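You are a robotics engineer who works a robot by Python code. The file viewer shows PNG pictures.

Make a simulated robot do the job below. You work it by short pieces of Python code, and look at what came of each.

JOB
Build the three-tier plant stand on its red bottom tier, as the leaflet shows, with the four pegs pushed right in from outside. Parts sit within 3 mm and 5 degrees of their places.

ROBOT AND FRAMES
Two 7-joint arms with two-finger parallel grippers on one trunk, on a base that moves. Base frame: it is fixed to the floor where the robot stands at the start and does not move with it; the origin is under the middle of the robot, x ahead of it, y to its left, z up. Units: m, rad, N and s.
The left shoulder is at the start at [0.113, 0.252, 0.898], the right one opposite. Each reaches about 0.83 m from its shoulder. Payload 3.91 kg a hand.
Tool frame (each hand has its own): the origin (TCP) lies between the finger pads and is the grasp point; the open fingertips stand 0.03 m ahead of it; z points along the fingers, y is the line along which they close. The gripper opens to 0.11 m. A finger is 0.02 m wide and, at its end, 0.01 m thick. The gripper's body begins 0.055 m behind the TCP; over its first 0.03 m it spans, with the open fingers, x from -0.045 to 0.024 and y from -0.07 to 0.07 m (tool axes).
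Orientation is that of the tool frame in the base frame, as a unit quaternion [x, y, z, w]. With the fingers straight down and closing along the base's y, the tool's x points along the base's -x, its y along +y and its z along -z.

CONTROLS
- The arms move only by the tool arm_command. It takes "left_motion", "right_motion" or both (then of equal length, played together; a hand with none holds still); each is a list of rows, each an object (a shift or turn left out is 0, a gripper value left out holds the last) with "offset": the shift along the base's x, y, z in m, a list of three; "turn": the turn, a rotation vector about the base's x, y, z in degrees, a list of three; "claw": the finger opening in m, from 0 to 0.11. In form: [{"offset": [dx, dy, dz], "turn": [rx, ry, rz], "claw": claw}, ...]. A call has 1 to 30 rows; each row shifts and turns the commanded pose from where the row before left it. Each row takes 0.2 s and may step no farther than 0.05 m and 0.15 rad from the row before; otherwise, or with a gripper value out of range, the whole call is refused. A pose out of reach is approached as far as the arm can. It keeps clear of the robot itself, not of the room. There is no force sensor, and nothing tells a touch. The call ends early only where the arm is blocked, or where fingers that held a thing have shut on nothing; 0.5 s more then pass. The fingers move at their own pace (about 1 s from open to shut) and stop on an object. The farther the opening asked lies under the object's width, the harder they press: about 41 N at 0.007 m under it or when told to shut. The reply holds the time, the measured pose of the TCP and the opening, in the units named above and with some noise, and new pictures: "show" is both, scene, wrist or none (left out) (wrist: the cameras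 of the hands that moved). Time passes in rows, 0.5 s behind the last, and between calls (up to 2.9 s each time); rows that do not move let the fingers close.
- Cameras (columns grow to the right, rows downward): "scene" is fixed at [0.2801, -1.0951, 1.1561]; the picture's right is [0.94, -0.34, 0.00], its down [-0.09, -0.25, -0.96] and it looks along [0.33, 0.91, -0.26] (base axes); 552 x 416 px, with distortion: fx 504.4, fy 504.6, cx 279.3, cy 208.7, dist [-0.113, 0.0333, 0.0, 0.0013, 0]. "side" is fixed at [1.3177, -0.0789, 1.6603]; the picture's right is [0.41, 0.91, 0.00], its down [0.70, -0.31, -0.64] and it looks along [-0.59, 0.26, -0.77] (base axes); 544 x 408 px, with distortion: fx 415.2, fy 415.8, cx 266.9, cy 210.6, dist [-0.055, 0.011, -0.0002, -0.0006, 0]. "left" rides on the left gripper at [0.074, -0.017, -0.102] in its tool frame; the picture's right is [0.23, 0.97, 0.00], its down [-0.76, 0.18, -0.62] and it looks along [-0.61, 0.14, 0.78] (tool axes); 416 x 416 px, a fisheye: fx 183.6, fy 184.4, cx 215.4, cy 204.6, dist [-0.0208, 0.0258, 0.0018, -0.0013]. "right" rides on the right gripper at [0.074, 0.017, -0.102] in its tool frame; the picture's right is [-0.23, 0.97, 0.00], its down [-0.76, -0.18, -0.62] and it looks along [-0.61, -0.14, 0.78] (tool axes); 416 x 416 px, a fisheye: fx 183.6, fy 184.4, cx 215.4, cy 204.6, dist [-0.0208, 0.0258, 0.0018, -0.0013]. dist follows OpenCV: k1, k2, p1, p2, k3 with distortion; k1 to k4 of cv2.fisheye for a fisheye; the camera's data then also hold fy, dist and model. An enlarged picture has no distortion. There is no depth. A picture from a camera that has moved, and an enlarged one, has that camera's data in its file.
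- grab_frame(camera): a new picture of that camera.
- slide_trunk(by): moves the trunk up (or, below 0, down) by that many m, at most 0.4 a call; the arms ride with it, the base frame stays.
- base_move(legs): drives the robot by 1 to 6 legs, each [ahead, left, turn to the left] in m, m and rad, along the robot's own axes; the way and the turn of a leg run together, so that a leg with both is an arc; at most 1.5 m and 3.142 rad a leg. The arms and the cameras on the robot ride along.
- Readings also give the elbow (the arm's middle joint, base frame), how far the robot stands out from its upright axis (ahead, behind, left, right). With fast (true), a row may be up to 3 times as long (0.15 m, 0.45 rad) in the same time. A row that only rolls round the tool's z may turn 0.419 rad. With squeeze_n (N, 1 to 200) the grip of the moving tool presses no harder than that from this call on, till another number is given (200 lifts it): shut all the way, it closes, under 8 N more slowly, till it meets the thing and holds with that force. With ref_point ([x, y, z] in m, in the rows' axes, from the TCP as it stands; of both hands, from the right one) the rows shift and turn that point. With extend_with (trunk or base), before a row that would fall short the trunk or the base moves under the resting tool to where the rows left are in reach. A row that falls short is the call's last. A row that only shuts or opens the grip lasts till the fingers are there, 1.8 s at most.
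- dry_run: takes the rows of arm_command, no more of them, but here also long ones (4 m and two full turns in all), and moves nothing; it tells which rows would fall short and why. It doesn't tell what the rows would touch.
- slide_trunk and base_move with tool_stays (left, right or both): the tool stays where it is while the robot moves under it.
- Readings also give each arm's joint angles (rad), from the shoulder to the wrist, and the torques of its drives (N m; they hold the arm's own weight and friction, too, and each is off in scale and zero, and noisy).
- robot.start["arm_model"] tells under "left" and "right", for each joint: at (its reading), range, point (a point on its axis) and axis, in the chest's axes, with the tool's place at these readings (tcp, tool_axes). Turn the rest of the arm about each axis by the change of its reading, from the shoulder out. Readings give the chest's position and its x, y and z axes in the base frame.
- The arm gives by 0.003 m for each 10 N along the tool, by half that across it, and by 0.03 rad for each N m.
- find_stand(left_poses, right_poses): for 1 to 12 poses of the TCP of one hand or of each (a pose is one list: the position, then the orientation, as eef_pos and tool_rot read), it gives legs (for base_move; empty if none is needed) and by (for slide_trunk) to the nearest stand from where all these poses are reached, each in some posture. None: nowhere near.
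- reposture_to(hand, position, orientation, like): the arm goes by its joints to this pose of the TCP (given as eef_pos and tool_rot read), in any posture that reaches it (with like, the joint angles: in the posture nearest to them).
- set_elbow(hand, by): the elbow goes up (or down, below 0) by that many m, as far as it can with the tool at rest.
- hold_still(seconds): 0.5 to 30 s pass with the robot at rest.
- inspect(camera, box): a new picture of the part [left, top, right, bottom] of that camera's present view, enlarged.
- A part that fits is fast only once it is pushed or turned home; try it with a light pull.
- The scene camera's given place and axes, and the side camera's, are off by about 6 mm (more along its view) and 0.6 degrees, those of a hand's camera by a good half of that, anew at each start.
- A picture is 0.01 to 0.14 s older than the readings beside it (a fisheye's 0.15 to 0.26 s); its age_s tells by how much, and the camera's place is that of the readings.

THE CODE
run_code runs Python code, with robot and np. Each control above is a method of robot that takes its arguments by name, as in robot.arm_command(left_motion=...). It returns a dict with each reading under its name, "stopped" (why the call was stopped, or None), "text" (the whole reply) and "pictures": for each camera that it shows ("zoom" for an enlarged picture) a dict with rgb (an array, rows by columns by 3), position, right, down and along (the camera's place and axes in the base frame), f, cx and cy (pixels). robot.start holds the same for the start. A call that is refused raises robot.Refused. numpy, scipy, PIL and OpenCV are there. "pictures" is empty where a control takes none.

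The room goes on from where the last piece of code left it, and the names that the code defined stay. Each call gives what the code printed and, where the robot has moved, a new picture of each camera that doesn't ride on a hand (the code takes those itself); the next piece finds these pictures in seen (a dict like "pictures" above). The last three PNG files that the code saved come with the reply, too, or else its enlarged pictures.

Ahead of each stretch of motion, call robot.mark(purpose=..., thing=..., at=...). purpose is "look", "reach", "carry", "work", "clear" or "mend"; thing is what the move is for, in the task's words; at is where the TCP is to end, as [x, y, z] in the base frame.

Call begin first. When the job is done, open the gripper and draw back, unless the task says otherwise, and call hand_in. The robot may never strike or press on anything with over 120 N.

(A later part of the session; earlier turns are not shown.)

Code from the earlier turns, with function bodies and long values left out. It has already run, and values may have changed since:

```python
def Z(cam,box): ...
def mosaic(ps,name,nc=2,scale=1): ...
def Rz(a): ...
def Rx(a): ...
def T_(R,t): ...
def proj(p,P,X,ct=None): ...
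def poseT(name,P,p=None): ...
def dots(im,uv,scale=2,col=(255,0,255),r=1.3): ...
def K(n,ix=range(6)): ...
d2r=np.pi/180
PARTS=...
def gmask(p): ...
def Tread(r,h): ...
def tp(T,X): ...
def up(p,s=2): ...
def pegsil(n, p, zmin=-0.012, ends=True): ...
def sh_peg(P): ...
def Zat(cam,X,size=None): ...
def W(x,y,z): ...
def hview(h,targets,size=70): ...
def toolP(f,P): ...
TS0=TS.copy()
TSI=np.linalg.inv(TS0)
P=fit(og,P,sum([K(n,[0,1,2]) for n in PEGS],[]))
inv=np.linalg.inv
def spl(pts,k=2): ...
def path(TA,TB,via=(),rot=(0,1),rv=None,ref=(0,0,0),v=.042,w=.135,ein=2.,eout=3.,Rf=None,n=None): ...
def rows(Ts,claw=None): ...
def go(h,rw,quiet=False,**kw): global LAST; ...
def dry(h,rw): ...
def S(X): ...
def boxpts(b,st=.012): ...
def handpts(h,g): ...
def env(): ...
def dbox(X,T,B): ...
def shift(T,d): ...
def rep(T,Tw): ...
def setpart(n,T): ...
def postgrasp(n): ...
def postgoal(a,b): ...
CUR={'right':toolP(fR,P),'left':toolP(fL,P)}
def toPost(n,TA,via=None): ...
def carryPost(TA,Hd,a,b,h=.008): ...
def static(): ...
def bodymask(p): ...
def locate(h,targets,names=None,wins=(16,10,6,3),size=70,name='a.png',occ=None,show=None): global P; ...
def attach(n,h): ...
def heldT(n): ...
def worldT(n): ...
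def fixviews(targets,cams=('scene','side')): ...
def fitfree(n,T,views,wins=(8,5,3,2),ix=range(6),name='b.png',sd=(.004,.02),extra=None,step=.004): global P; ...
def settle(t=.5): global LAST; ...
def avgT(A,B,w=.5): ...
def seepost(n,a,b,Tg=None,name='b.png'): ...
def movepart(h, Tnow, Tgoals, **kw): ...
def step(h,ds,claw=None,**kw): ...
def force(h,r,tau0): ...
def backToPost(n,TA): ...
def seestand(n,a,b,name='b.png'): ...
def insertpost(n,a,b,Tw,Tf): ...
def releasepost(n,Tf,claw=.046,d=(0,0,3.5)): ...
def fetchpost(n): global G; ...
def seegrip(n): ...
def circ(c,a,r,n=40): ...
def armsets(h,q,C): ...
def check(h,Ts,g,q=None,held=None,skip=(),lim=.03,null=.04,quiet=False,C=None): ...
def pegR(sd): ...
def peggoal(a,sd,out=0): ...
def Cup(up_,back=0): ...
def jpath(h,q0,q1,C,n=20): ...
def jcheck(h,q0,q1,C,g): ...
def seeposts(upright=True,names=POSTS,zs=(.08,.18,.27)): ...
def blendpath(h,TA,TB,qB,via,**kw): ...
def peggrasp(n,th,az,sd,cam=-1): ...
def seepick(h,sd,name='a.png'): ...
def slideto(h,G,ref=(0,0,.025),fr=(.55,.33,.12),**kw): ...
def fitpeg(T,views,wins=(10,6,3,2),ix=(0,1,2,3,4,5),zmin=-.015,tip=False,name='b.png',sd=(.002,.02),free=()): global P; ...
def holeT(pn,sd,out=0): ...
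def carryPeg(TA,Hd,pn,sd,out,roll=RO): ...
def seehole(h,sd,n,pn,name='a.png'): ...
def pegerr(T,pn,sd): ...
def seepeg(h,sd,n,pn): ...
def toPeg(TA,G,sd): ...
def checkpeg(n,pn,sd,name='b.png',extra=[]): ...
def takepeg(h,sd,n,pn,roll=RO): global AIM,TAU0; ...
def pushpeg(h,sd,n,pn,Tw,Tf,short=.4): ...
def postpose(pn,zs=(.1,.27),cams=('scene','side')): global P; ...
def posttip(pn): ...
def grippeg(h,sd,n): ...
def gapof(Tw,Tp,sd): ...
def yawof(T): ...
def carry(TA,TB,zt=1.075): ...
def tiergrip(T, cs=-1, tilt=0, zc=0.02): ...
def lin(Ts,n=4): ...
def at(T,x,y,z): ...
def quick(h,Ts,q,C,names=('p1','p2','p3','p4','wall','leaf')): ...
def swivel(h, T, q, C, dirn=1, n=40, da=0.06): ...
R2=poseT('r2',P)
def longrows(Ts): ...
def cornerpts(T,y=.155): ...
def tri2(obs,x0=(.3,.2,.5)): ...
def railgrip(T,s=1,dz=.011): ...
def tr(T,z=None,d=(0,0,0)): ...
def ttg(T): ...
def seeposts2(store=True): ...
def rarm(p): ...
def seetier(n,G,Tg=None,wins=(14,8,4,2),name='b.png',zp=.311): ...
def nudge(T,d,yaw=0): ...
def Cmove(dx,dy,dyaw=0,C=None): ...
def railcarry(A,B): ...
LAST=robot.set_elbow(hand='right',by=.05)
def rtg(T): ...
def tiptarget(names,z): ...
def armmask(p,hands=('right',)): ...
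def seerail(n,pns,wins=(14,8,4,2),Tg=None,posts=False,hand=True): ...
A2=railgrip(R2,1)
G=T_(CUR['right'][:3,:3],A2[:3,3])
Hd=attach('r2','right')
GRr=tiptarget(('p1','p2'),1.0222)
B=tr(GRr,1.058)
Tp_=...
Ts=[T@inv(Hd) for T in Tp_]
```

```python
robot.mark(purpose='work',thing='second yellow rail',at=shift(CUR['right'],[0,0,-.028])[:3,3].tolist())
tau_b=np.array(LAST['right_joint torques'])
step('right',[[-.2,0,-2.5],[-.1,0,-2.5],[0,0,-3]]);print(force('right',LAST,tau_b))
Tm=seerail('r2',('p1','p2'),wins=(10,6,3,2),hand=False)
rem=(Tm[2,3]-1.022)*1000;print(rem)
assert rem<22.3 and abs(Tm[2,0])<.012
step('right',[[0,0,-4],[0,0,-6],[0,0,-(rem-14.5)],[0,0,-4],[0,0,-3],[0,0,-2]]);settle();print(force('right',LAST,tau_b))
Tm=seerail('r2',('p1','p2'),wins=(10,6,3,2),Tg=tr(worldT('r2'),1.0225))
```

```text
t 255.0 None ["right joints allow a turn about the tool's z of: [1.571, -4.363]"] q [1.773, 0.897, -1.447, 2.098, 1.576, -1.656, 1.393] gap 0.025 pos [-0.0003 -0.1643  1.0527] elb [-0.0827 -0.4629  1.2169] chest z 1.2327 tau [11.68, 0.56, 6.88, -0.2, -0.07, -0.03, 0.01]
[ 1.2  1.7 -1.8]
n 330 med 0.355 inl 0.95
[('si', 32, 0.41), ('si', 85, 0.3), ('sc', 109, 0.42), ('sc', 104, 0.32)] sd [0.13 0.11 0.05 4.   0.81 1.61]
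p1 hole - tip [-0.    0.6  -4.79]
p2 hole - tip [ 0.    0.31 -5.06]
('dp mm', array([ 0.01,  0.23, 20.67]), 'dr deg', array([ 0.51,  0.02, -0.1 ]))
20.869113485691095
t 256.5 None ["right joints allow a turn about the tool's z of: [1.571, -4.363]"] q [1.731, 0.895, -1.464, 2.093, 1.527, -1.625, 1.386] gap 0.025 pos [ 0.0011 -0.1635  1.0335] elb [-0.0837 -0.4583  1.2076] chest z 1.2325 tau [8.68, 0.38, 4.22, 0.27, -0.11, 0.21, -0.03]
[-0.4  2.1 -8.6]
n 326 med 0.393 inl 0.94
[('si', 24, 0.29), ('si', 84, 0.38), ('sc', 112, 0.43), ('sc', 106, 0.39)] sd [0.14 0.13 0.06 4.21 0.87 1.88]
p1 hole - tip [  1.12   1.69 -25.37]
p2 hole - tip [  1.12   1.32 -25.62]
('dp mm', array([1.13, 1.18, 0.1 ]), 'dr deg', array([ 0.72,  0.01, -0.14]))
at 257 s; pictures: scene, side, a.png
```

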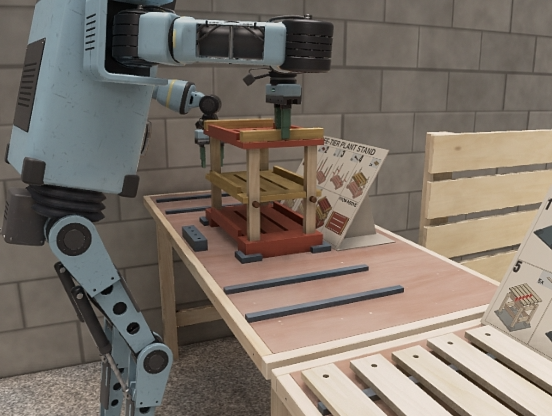

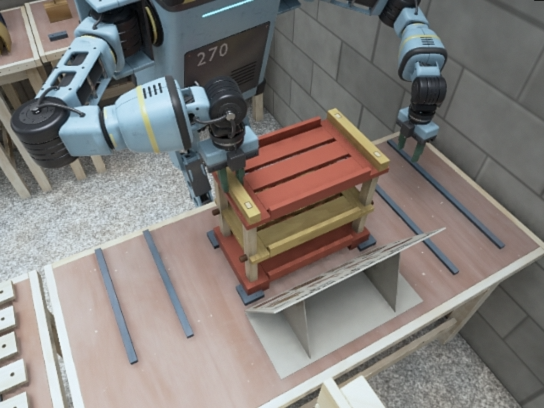

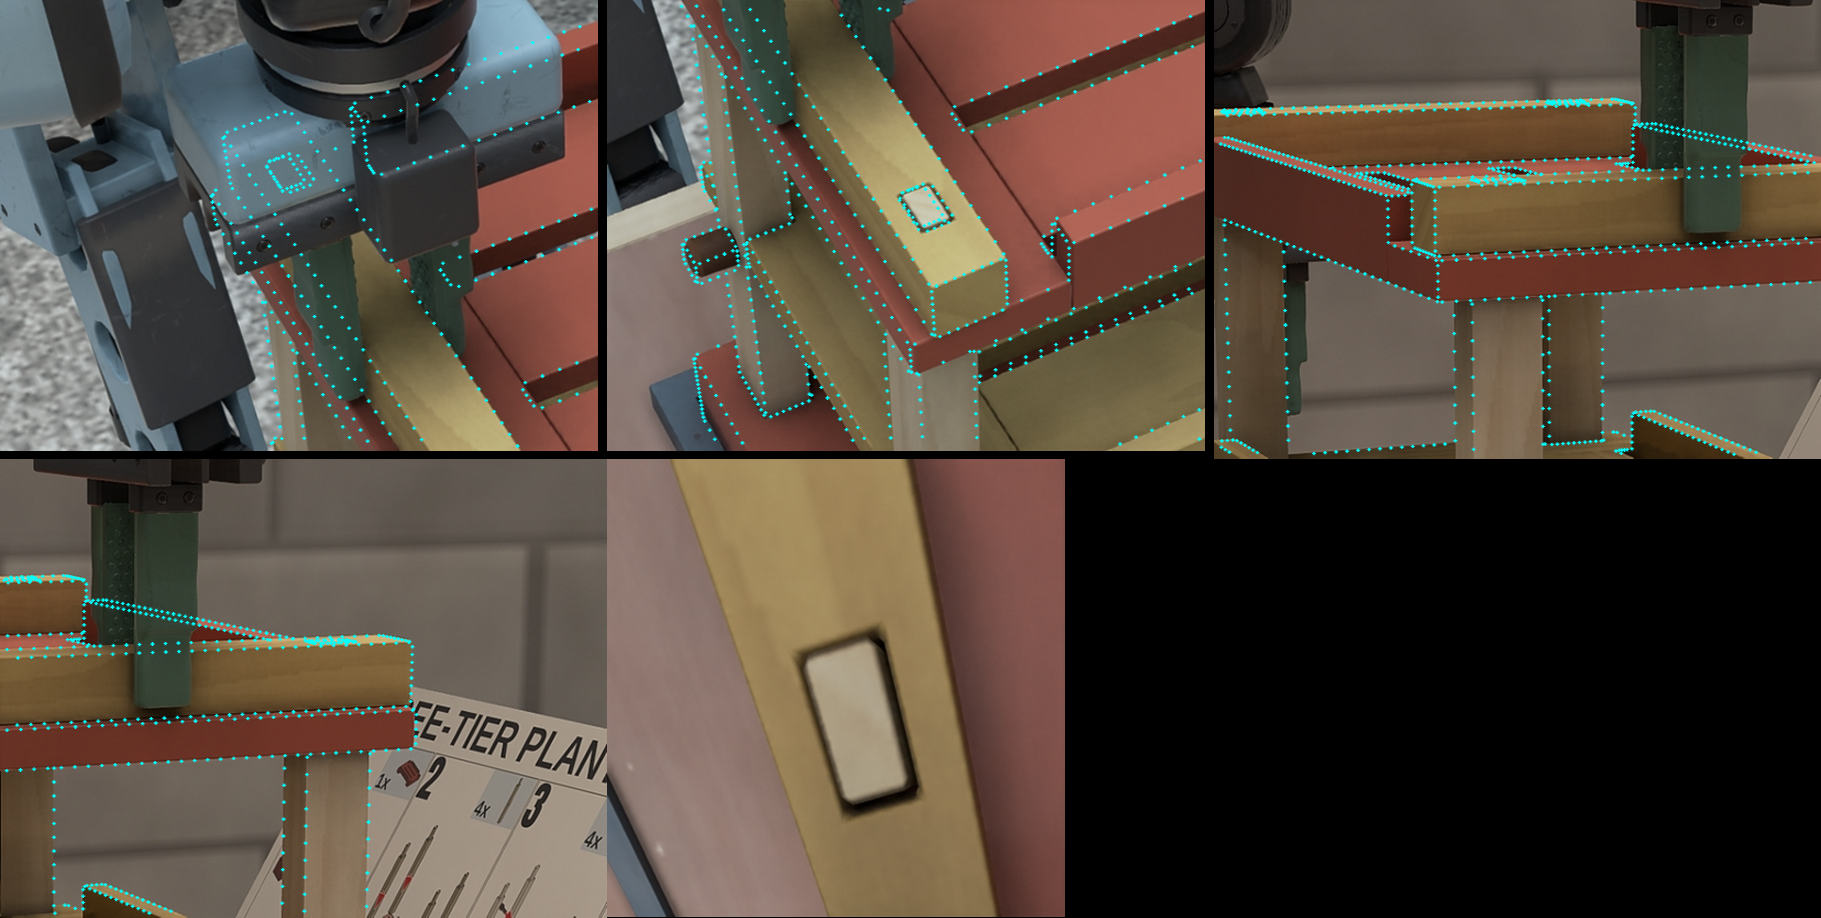

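```python
Tc=Tread(LAST,'right');PKR=T_(Tc[:3,:3],W(.05,-.39,1.08))
robot.mark(purpose='clear',thing='second yellow rail',at=PKR[:3,3].tolist())
setpart('r2',Tm)
Ts=path(Tc,PKR,via=[W(0,-.166,1.066),W(.005,-.21,1.084)],ein=3,v=.035);check('right',Ts,.05,null=0,lim=.05)
go('right',[{'offset':(TS0[:3,:3]@np.array([-.0003,-.0003,.0035])).tolist()},{'claw':.05}])
assert LAST['right_finger_gap']>.045
go('right',rows(Ts));CUR['right']=PKR;settle()
NOM={'yel':T_(TS0[:3,:3],W(0,0,.860)),'top':T_(TS0[:3,:3],W(0,0,.9963)),'r1':T_(TS0[:3,:3]@Rz(np.pi),W(0,.165,1.0223)),'r2':T_(TS0[:3,:3]@Rz(np.pi),W(0,-.165,1.0223))}
def views(pts):
    v=fixviews(pts)
    for p in v: p['mask']=p['mask']|rarm(p)
    return v
Tb=poseT('base',P);T=fitfree('base',Tb,views(cornerpts(Tb)),wins=(6,4,2),name=None);print('BASE',rep(T,Tb))
for n in('yel','top'):
    T=fitfree(n,poseT(n,P),views(cornerpts(NOM[n])),wins=(8,4,2),name=None);setpart(n,T);print(n.upper(),rep(T,NOM[n]))
for n in('r1','r2'):
    T=fitfree(n,poseT(n,P),views([tp(NOM[n],[x,0,-.02]) for x in(.07,-.07)]),wins=(8,4,2),name=None);setpart(n,T);print(n.upper(),rep(T,NOM[n]))
seeposts2()
mosaic([up(Z('scene',[180,105,390,265]),1.6),up(Z('side',[165,95,445,305]),1.6)],'a.png')
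```

```text
10 rows; margin 0.3 (6, 6) err 0.0002 q [ 1.79  1.37 -1.39  1.88  1.6  -1.7   0.7 ] elbow [-0.2  -0.56  1.23] {'fing-top': (7, 0), 'fing-r2': (11, 1)}
t 257.8 None ["right joints allow a turn about the tool's z of: [1.571, -4.363]"] q [1.733, 0.894, -1.466, 2.094, 1.527, -1.632, 1.389] gap 0.0498 pos [ 0.001  -0.1632  1.0321] elb [-0.0811 -0.4614  1.2081] chest z 1.2335 tau [11.04, 0.24, 6.67, 0.02, 0.1, -0.11, -0.02]
t 260.1 None ["right joints allow a turn about the tool's z of: [2.269, -3.665]"] q [1.74, 1.375, -1.351, 1.885, 1.592, -1.707, 0.702] gap 0.0498 pos [ 0.0472 -0.3903  1.0777] elb [-0.204  -0.5661  1.2272] chest z 1.2334 tau [8.07, 0.86, 7.33, 0.11, -0.06, 0.0, 0.01]
n 1757 med 0.121 inl 0.99
[('sc', 473, 0.13), ('sc', 280, 0.1), ('sc', 282, 0.09), ('sc', 392, 0.1), ('si', 56, 0.16), ('si', 1, 0.22), ('si', 154, 0.23), ('si', 119, 0.26)] sd [0.04 0.06 0.03 0.23 0.32 0.3 ]
BASE ('dp mm', array([ 0.07,  0.16, -0.1 ]), 'dr deg', array([-0.  , -0.04, -0.01]))
n 1781 med 0.244 inl 0.96
[('sc', 459, 0.21), ('sc', 253, 0.27), ('sc', 262, 0.2), ('sc', 450, 0.27), ('si', 64, 0.26), ('si', 16, 0.3), ('si', 155, 0.26), ('si', 122, 0.39)] sd [0.04 0.06 0.03 0.22 0.31 0.31]
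YEL ('dp mm', array([-0.12, -0.07, -0.98]), 'dr deg', array([-0.01, -0.06,  0.04]))
n 1412 med 0.237 inl 0.97
[('sc', 287, 0.31), ('sc', 196, 0.33), ('sc', 148, 0.35), ('sc', 259, 0.32), ('si', 148, 0.12), ('si', 115, 0.21), ('si', 151, 0.2), ('si', 108, 0.14)] sd [0.04 0.05 0.03 0.21 0.3  0.32]
TOP ('dp mm', array([-0.16,  0.17, -0.11]), 'dr deg', array([ 0.02, -0.02,  0.03]))
n 502 med 0.272 inl 0.94
[('sc', 122, 0.31), ('sc', 115, 0.34), ('si', 138, 0.16), ('si', 127, 0.28)] sd [0.11 0.08 0.06 3.55 0.88 1.11]
R1 ('dp mm', array([ 0.14,  0.05, -0.19]), 'dr deg', array([ 0.7 ,  0.01, -0.23]))
n 468 med 0.338 inl 0.96
[('sc', 124, 0.46), ('sc', 117, 0.45), ('si', 115, 0.23), ('si', 112, 0.27)] sd [0.12 0.06 0.05 3.2  0.76 0.75]
R2 ('dp mm', array([1.19, 0.29, 0.03]), 'dr deg', array([0.46, 0.01, 0.2 ]))
n 311 med 0.148 inl 0.98
[('sc', 60, 0.15), ('sc', 61, 0.14), ('sc', 39, 0.21), ('si', 59, 0.12), ('si', 55, 0.15), ('si', 37, 0.17)] sd [0.15 0.15 0.19 0.82 0.78 3.8 ]
p1 foot/shoulder/tip [array([ 0.38, -0.45, -0.16]), array([ 0.34, -0.26, -0.16]), array([ 0.34, -0.23, -0.16])] [-0.04 -0.01 -0.11]
n 333 med 0.132 inl 0.98
[('sc', 61, 0.1), ('sc', 64, 0.13), ('sc', 38, 0.14), ('si', 61, 0.11), ('si', 64, 0.21), ('si', 45, 0.15)] sd [0.15 0.13 0.23 0.72 0.8  4.05]
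p2 foot/shoulder/tip [array([ 0.57,  0.42, -0.16]), array([ 0.37,  0.75, -0.16]), array([ 0.34,  0.8 , -0.16])] [-0.07 -0.04 -0.19]
n 120 med 0.16 inl 0.92
[('sc', 35, 0.09), ('sc', 30, 0.09), ('sc', 30, 0.28), ('si', 9, 0.19), ('si', 16, 0.25)] sd [ 0.72  3.17  0.25 10.18  2.5   9.72]
p3 foot/shoulder/tip [array([0.69, 1.79, 0.24]), array([0.14, 0.26, 0.23]), array([0.06, 0.03, 0.23])] [ 0.32 -0.12 -0.25]
n 221 med 0.108 inl 0.98
[('sc', 19, 0.21), ('sc', 22, 0.28), ('sc', 19, 0.13), ('si', 60, 0.11), ('si', 56, 0.07), ('si', 45, 0.09)] sd [0.41 0.41 0.39 2.22 2.15 5.93]
p4 foot/shoulder/tip [array([-0.13,  0.42, -0.11]), array([-0.2 ,  0.25, -0.11]), array([-0.21,  0.22, -0.11])] [ 0.04 -0.02 -0.13]
at 261 s; pictures: scene, side, a.png
```

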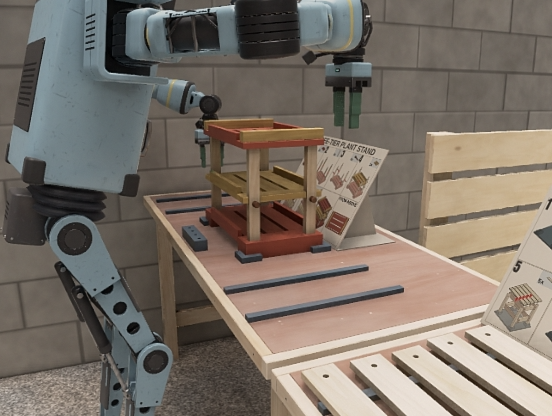

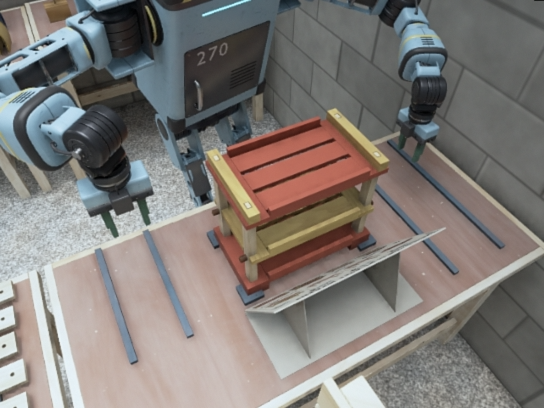

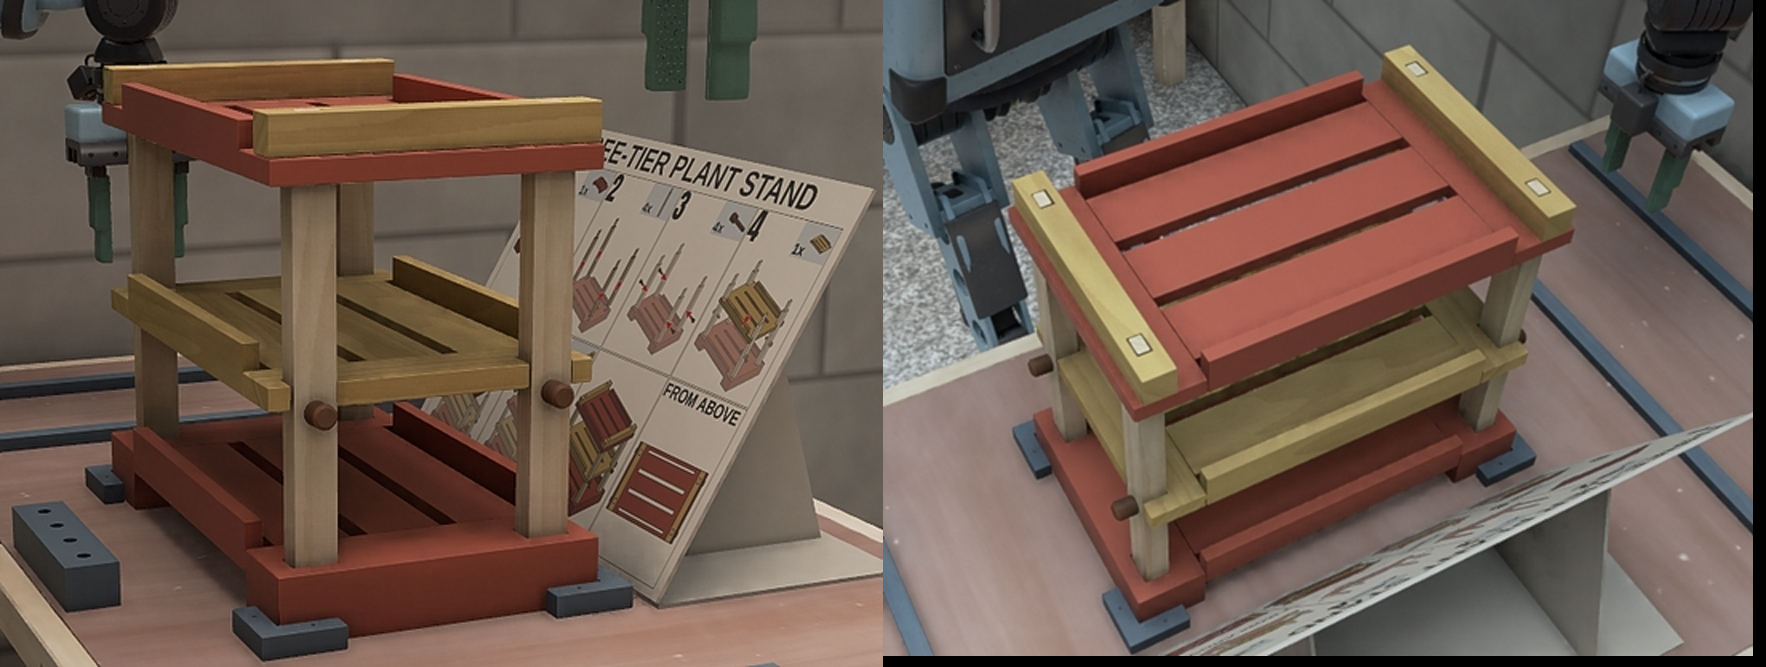

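```python
ims=[]
def pegview(p,T,s=1.0):
    PARTS['_']=(sh_peg,T);[P.__setitem__(k,0.) for k in K('_')]
    try: return dots(up(p,s),proj(p,P,pegsil('_',p,-.001)(P)[0]),s,(0,255,255),1)
    finally: del PARTS['_']
for n,pn,sd in(('g2','p1',1),('g1','p2',1),('g4','p4',-1)):
    Hh=holeT(pn,sd);fv=views([Hh[:3,3]])
    if sd>0:
        T=fitpeg(shift(Hh,[0,0,-.0003]),fv,zmin=-.001,wins=(5,3,2),name=None);print(n,'head, tip',*pegerr(T,pn,sd))
    p=Zat('side',Hh[:3,3],36);p['T']=dict(CUR);ims.append(pegview(p,poseT(n,P)))
CUR['left']=Tread(LAST,'left')
vs,f,vid=hview('left',[holeT('p3',-1)[:3,3],holeT('p4',-1)[:3,3]],60)
ims+=[up(p,1) for p in vs]+[up(f,1)]
mosaic(ims,'a.png',nc=3)
```

```text
n 66 med 0.371 inl 0.91
[('sc', 34, 0.34), ('si', 32, 0.38)] sd [ 0.2   0.21  0.2  16.92 19.99 17.01]
g2 head, tip [-0.08 -0.99  1.31] [-0.27 44.    0.61]
n 64 med 0.147 inl 0.92
[('sc', 32, 0.09), ('si', 32, 0.26)] sd [ 0.2   0.18  0.2  17.03 19.99 17.23]
g1 head, tip [ 0.05 -0.81 -0.24] [-0.11 44.19 -0.55]
at 261 s; pictures: a.png
```

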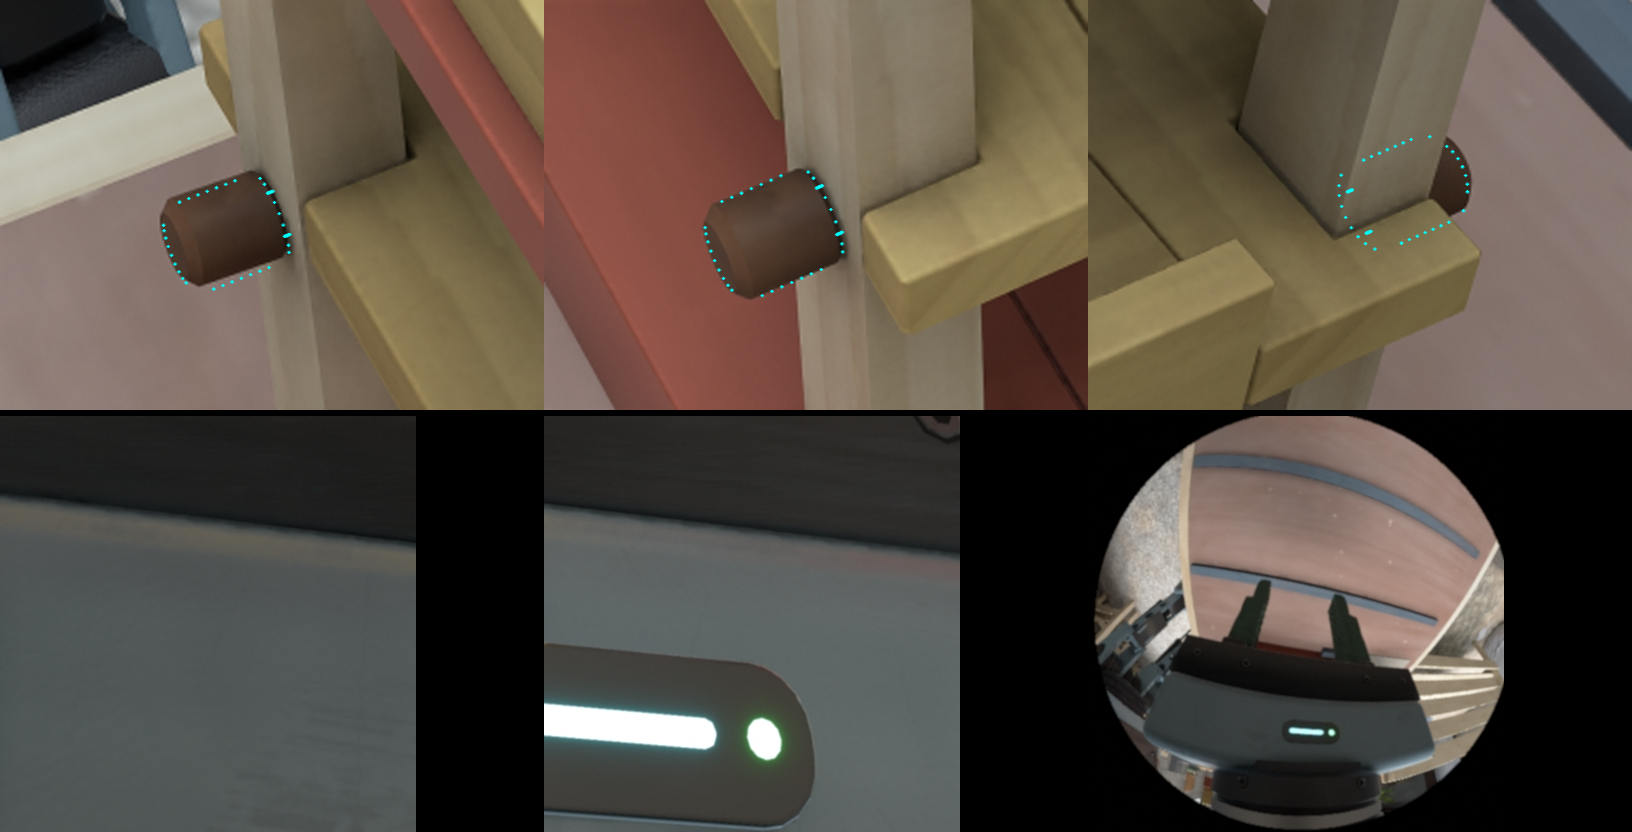

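```python
ims=[]
for n,pn in(('g2','p1'),('g1','p2')):
    Hh=holeT(pn,1);T0_=poseT(n,P);print(n,'unloaded: head, tip',*pegerr(T0_,pn,1),'head middle',np.round((S(tp(T0_,[0,0,.01]))-S(tp(Hh,[0,0,.01])))*1000,2))
    fv=[]
    for c in('scene','side'):
        for k in range(2):
            p=Zat(c,Hh[:3,3],40+6*k);p['mask']=gmask(p);p['T']=dict(CUR);fv.append(p)
    for a in(0,3.5,7):
        Tg=T_(TS0[:3,:3]@Rx(-a*d2r)@TSI[:3,:3]@Hh[:3,:3],Hh[:3,3]+[0,0,.0008 if n=='g2' else -.0003])
        T=fitpeg(Tg,fv,zmin=-.001,wins=(9,5,3),name=None)
        print('  start',a,'tilt',np.round(np.degrees(np.arcsin(T[2,2])),2),'head middle',np.round((S(tp(T,[0,0,.01]))-S(tp(Hh,[0,0,.01])))*1000,2))
    ims+=[up(fv[0],1.2),up(fv[2],1.2)]
mosaic(ims,'a.png')
```

```text
g2 unloaded: head, tip [ 0.53 -0.82  0.5 ] [ 0.29 44.18  0.14] head middle [ 0.59 -0.82  0.58]
n 128 med 0.32 inl 0.84
[('sc', 32, 0.26), ('sc', 32, 0.18), ('si', 32, 0.58), ('si', 32, 0.43)] sd [ 0.1   0.08  0.09  9.76 19.96 10.24]
  start 0 tilt 2.74 head middle [-0.06 -1.07  1.54]
n 128 med 0.267 inl 0.87
[('sc', 32, 0.28), ('sc', 32, 0.18), ('si', 32, 0.47), ('si', 32, 0.31)] sd [ 0.09  0.07  0.09  9.6  19.93 10.05]
  start 3.5 tilt 3.7 head middle [-0.06 -1.07  1.57]
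n 130 med 0.517 inl 0.85
[('sc', 33, 0.54), ('sc', 33, 0.52), ('si', 32, 0.49), ('si', 32, 0.44)] sd [ 0.1   0.07  0.1  10.06 19.87 10.54]
  start 7 tilt 5.36 head middle [-0.04 -0.94  1.59]
g1 unloaded: head, tip [ 0.1  -0.68 -0.28] [-0.24 44.32 -0.42] head middle [ 0.17 -0.68 -0.25]
n 128 med 0.289 inl 0.96
[('sc', 32, 0.26), ('sc', 32, 0.34), ('si', 32, 0.22), ('si', 32, 0.36)] sd [ 0.1   0.06  0.09  9.42 19.97 10.22]
  start 0 tilt 0.05 head middle [ 0.06 -1.04 -0.17]
n 128 med 0.511 inl 0.84
[('sc', 32, 0.54), ('sc', 32, 0.4), ('si', 32, 0.52), ('si', 32, 0.5)] sd [ 0.1   0.07  0.11 11.1  19.95 10.94]
  start 3.5 tilt 2.34 head middle [ 0.14 -0.83 -0.11]
n 128 med 0.552 inl 0.73
[('sc', 32, 0.93), ('sc', 32, 0.84), ('si', 32, 0.23), ('si', 32, 0.35)] sd [ 0.11  0.06  0.12 11.23 19.89 11.37]
  start 7 tilt 4.51 head middle [ 0.13 -0.75 -0.08]
at 261 s; pictures: a.png
```

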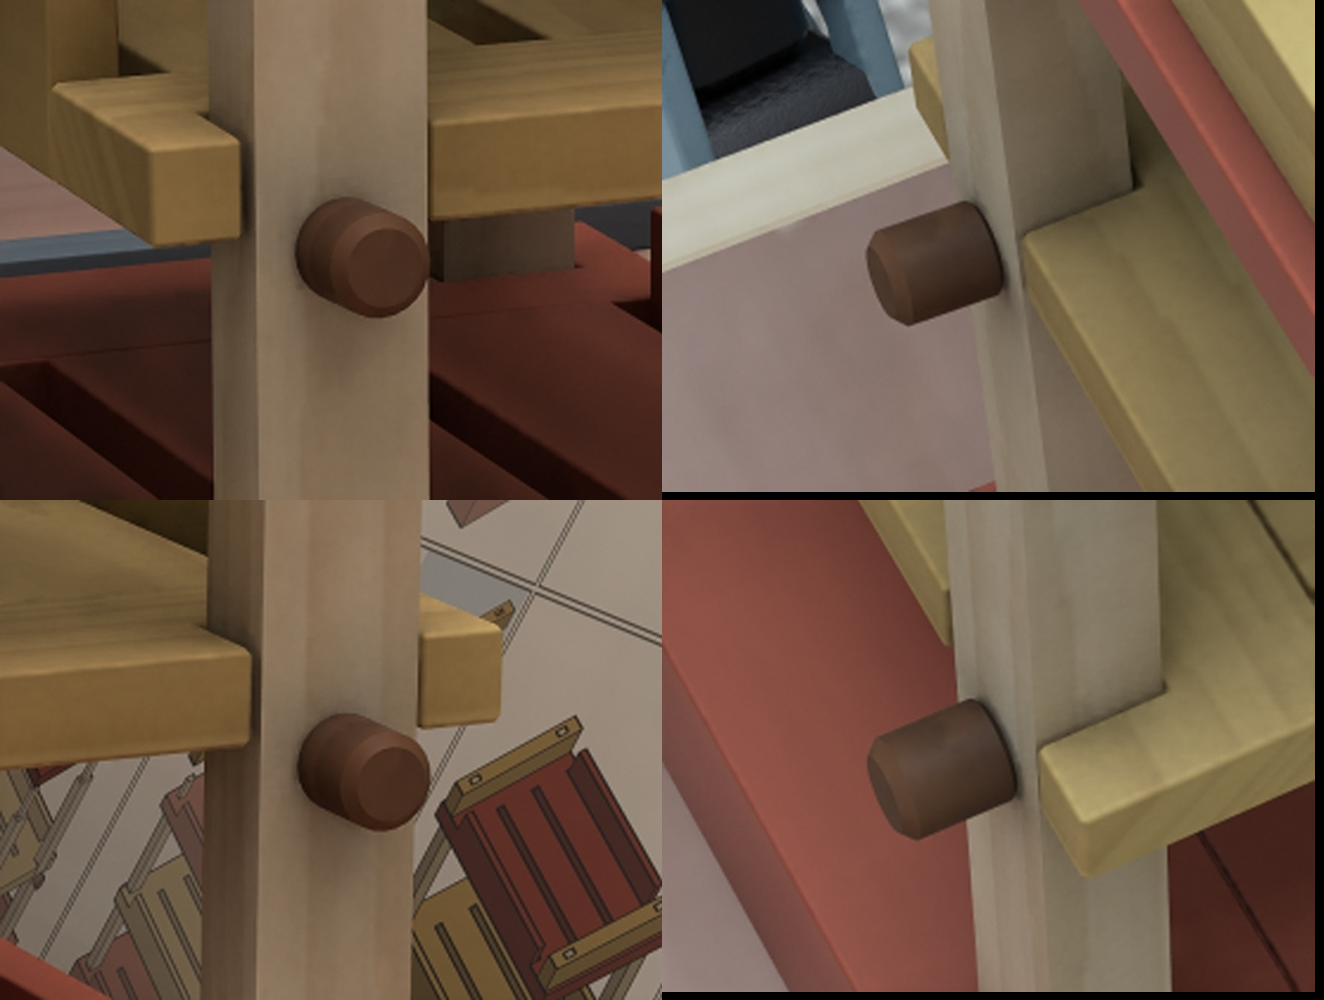

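Request:
hand_in()

```text
Handed in.
```

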